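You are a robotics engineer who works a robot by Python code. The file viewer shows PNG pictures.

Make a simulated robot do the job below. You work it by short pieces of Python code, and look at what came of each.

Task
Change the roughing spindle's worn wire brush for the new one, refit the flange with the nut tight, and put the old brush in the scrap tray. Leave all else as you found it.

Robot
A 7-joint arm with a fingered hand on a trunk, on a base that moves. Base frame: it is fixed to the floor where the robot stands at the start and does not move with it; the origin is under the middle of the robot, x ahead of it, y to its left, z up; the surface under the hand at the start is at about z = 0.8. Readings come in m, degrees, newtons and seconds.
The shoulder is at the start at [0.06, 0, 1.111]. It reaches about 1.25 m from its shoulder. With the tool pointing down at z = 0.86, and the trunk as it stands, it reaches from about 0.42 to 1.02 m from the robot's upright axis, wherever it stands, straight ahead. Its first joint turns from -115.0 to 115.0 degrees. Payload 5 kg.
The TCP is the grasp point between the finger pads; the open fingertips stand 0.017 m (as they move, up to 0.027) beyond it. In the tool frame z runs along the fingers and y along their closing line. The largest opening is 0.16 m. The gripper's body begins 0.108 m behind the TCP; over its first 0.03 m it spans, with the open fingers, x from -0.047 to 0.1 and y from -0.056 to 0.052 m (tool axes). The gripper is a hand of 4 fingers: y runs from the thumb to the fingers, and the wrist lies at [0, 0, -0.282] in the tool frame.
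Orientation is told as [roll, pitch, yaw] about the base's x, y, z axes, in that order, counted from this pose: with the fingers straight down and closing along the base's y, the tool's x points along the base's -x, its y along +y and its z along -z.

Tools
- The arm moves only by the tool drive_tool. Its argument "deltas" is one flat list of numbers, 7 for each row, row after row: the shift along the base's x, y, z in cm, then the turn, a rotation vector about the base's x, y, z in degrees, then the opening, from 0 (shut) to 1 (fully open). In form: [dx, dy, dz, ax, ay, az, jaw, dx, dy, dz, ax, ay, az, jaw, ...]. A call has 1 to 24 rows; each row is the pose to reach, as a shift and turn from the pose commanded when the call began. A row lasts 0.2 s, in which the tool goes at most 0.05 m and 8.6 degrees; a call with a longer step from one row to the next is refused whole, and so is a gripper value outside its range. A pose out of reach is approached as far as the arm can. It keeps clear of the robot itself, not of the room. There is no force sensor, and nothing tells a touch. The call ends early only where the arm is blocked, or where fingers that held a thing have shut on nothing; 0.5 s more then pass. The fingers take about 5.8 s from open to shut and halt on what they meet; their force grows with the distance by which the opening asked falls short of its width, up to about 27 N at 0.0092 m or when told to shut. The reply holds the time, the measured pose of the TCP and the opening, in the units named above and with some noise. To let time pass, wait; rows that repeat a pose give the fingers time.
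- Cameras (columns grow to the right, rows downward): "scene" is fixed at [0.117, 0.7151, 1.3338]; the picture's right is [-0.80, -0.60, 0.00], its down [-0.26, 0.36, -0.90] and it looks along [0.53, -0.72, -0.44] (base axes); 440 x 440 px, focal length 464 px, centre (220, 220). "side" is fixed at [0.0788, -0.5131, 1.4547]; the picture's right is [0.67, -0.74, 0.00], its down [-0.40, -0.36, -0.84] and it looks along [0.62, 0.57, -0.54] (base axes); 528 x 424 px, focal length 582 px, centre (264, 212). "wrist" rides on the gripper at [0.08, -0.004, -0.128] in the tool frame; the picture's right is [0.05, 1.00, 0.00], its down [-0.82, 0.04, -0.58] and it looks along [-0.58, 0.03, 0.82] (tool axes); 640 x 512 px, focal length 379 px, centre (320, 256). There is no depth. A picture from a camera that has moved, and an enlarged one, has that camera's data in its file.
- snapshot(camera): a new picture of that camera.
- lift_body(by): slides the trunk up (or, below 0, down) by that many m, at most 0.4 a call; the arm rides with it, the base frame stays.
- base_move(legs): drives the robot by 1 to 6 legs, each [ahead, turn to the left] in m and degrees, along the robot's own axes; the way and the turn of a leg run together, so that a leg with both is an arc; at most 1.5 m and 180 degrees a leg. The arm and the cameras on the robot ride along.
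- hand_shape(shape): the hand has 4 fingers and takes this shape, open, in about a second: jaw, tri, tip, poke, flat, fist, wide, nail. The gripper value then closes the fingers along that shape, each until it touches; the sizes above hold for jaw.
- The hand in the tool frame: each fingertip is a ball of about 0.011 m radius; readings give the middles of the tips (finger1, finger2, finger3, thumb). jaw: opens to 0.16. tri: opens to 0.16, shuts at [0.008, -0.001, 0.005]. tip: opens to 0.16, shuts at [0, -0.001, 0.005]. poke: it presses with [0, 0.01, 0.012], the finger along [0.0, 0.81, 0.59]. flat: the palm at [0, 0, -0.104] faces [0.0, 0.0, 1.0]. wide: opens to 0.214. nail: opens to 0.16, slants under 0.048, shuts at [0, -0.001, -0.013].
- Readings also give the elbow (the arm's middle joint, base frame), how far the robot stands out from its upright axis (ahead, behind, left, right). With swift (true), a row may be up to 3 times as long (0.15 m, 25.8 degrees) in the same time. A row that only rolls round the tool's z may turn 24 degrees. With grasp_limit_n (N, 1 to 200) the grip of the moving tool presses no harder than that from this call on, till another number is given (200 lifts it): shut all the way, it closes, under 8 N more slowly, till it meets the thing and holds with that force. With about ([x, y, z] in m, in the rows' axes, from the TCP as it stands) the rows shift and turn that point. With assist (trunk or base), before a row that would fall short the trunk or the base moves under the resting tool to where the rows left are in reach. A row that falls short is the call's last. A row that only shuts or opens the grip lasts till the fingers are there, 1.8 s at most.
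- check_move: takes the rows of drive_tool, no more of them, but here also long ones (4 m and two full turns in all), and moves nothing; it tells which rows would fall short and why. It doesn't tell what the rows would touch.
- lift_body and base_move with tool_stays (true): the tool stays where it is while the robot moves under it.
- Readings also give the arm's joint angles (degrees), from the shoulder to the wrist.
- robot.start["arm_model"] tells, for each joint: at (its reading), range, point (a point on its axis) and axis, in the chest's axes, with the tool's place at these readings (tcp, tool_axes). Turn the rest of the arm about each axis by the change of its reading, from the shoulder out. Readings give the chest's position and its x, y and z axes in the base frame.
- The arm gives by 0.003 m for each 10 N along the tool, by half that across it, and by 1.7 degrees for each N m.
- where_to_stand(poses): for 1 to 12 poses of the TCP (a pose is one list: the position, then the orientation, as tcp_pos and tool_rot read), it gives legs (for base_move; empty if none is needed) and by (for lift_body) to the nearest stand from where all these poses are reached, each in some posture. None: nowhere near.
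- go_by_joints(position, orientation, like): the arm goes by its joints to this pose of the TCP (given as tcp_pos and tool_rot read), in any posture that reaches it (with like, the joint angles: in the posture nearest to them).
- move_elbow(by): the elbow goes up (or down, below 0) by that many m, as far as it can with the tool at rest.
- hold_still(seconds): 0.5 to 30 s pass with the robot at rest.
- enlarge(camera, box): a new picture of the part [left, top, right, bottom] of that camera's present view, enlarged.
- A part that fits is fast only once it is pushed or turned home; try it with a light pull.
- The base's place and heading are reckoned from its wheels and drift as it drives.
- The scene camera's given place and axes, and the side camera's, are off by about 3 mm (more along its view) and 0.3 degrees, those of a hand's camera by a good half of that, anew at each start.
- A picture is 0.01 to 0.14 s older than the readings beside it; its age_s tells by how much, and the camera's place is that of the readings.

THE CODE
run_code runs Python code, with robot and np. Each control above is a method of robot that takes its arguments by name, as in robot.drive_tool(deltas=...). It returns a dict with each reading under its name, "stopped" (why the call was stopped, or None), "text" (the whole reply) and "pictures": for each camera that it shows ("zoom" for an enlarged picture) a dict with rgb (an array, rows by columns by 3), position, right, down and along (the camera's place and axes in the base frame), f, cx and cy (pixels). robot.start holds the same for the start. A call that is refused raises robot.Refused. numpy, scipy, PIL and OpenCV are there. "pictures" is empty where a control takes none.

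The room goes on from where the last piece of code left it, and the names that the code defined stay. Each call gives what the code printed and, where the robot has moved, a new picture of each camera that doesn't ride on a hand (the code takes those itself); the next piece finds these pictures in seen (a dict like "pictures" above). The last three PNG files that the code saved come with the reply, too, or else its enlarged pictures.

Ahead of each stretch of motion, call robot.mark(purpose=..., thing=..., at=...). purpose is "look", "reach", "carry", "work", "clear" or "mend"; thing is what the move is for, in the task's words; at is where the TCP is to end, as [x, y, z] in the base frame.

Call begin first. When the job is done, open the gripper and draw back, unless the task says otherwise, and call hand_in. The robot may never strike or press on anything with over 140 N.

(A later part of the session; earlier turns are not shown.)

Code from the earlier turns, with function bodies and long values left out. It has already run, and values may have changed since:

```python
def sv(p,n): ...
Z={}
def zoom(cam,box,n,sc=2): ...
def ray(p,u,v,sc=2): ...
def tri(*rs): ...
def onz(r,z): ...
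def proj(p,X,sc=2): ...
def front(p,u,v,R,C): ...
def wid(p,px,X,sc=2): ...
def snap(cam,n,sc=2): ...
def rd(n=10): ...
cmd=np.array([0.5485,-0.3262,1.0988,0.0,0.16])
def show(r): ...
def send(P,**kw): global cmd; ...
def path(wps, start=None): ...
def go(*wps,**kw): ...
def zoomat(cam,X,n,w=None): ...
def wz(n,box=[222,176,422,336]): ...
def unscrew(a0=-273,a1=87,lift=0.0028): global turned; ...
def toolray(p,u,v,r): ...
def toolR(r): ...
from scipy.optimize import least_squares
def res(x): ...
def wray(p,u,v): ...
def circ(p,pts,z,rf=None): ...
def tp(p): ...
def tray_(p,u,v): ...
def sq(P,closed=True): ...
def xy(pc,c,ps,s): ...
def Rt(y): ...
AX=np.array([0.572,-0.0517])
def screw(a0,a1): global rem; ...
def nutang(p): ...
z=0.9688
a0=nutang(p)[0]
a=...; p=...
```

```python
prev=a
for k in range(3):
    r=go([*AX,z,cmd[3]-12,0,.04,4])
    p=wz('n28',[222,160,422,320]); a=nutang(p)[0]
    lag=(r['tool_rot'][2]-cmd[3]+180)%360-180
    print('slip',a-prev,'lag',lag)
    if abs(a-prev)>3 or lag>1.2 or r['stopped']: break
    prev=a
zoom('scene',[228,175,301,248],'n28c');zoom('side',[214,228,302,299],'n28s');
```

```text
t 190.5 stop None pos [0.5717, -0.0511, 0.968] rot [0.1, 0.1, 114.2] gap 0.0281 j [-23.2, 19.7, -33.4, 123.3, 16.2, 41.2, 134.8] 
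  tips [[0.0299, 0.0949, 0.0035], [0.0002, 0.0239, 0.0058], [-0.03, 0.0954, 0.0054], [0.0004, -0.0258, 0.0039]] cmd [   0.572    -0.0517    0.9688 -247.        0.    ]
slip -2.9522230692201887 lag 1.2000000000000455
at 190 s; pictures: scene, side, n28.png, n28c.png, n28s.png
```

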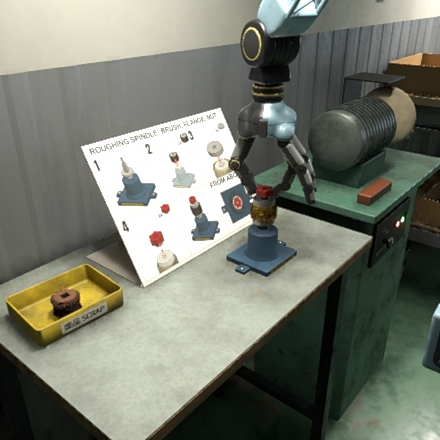

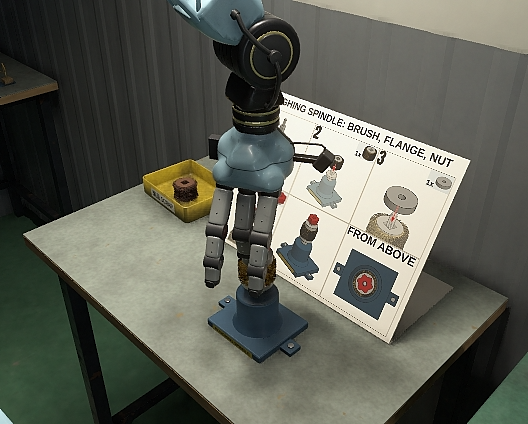

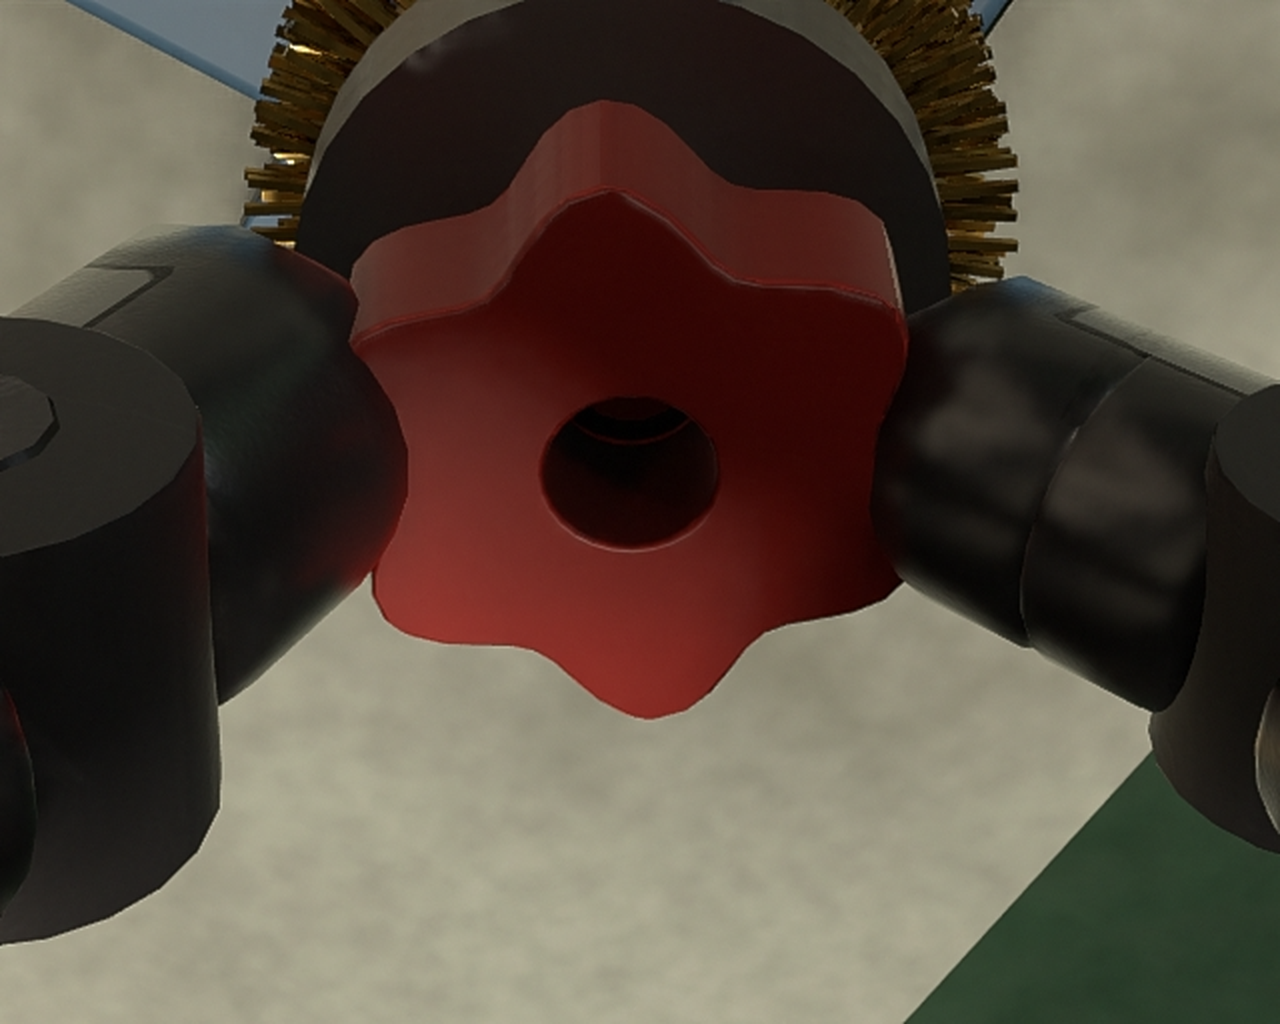

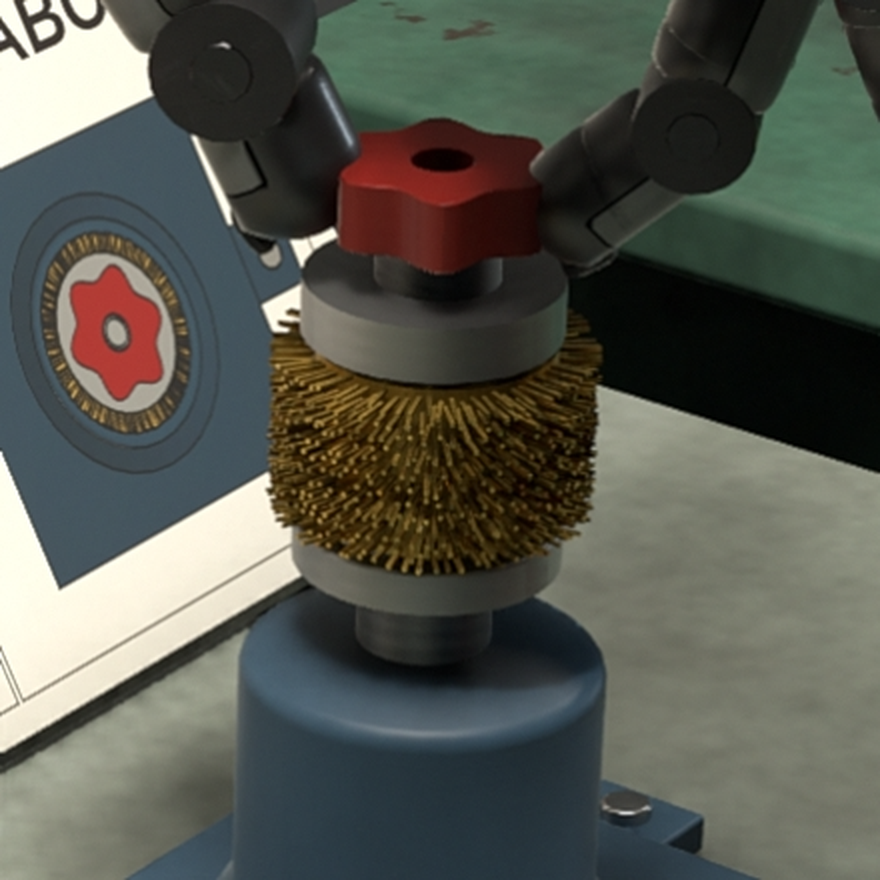

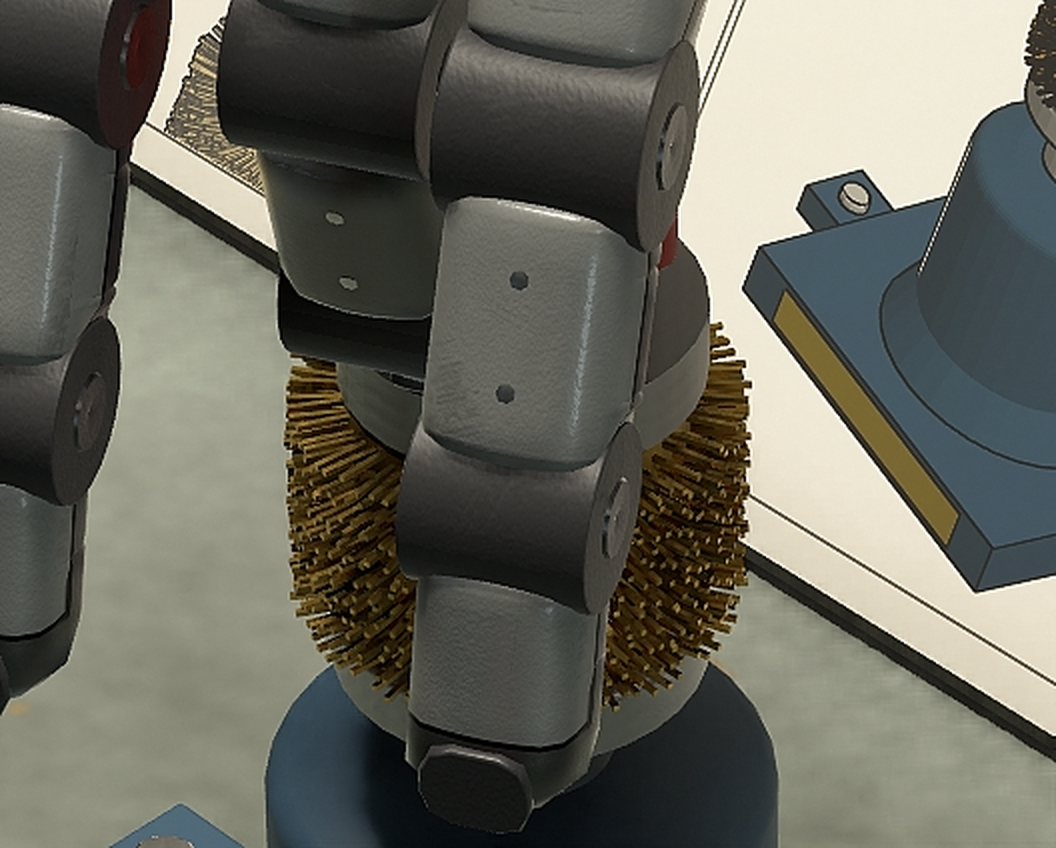

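```python
robot.mark(purpose='clear',thing='nut',at=[0.545,-0.07,1.12])
r=go([*cmd[:4],0.055],[*AX,1.02,-240,0.07,.018],[0.545,-0.07,1.12,-210,0.10,.02])
zoom('scene',[228,175,301,248],'e1');zoom('side',[214,228,302,299],'e2');zoom('scene',[0,245,130,375],'e3');
```

```text
t 194.6 stop None pos [0.546, -0.0703, 1.1194] rot [0.0, -0.1, 150.0] gap 0.096 j [-22.7, 4.5, -32.5, 117.8, 3.0, 58.6, 108.8] 
  tips [[0.031, 0.1221, -0.0133], [-0.0001, 0.0606, 0.0057], [-0.0305, 0.1219, -0.0116], [0.0004, -0.0612, 0.0044]] cmd [   0.545   -0.07     1.12  -210.       0.1  ]
at 195 s; pictures: scene, side, e1.png, e2.png, e3.png
```

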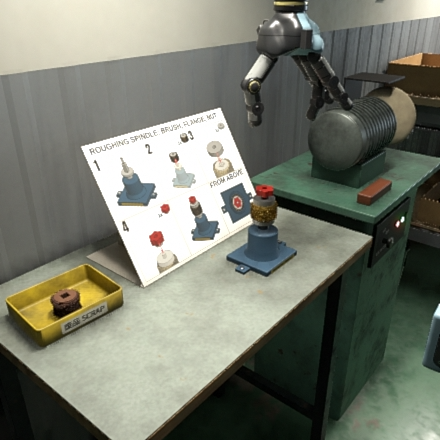

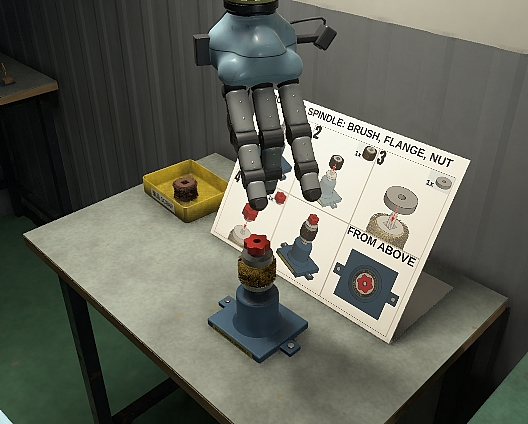

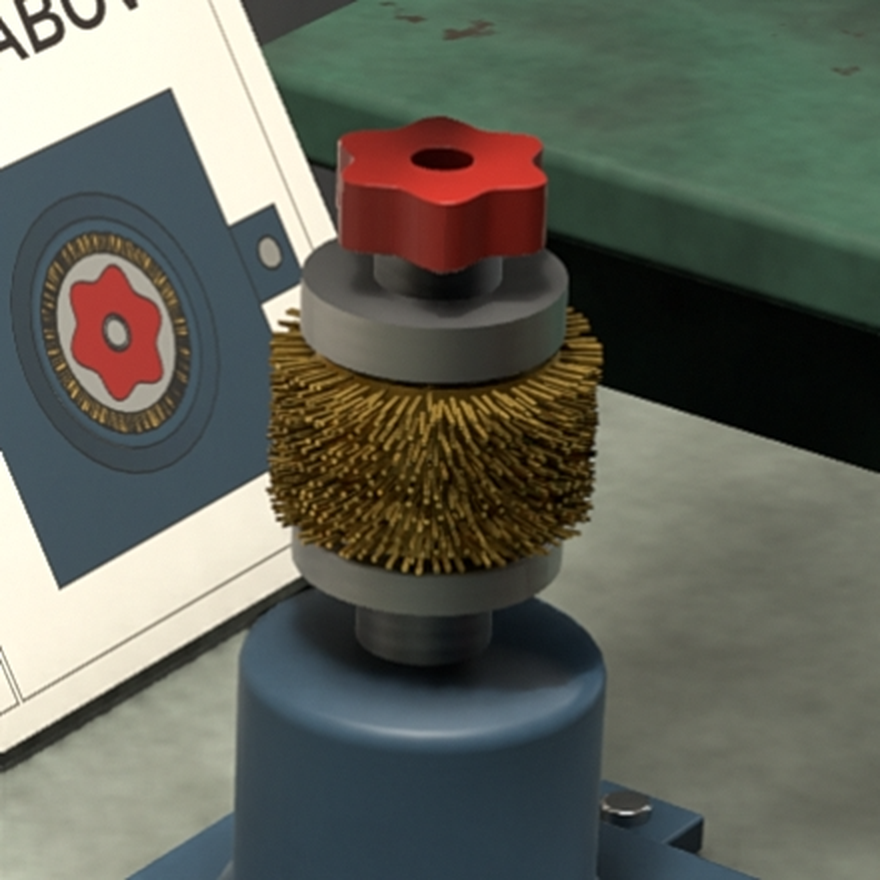

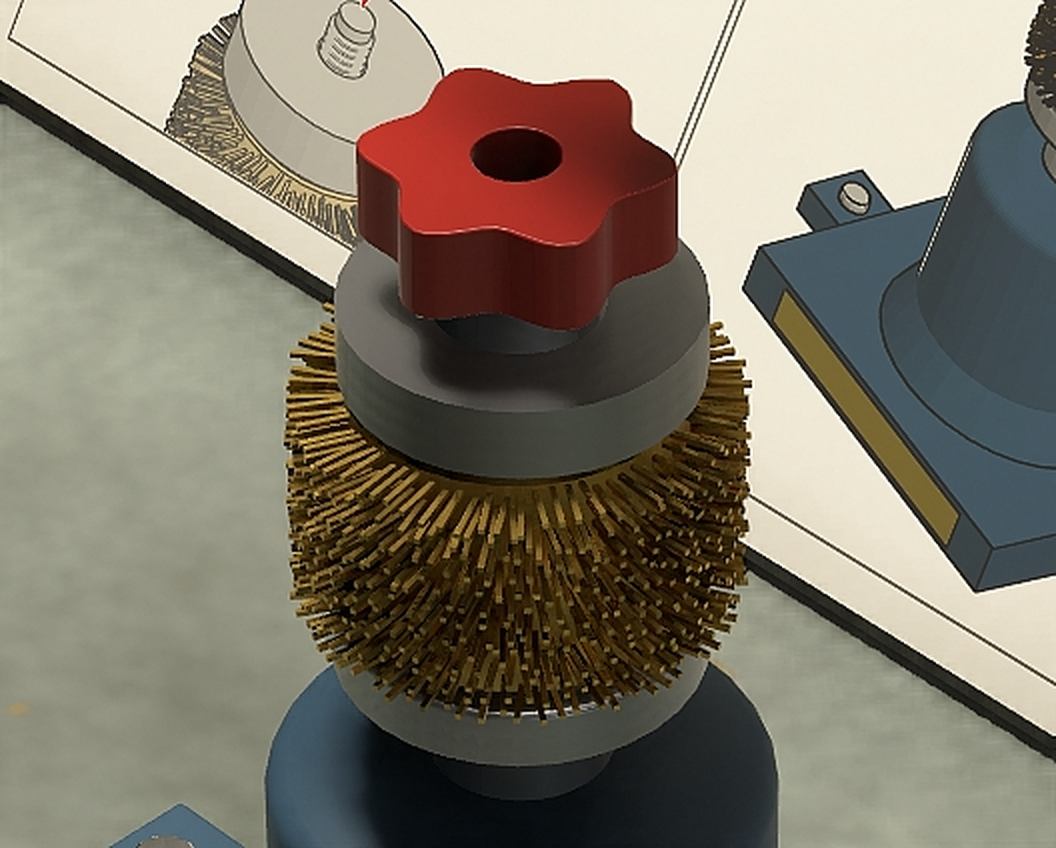

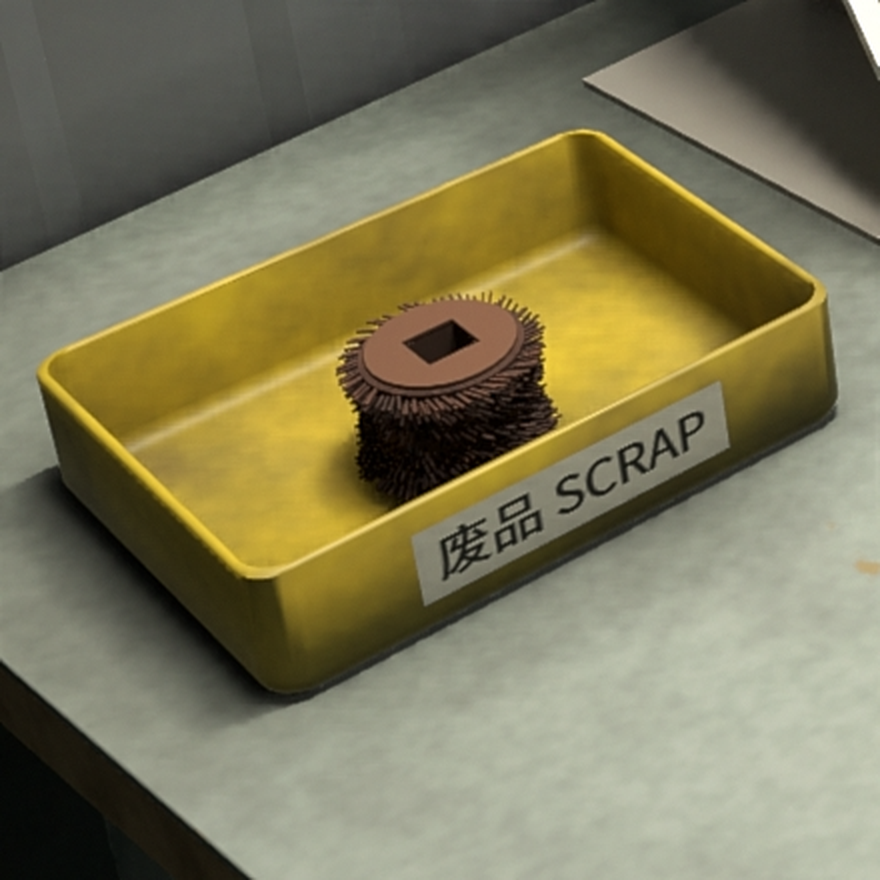

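Request:
hand_in()

```text
Handed in.
```

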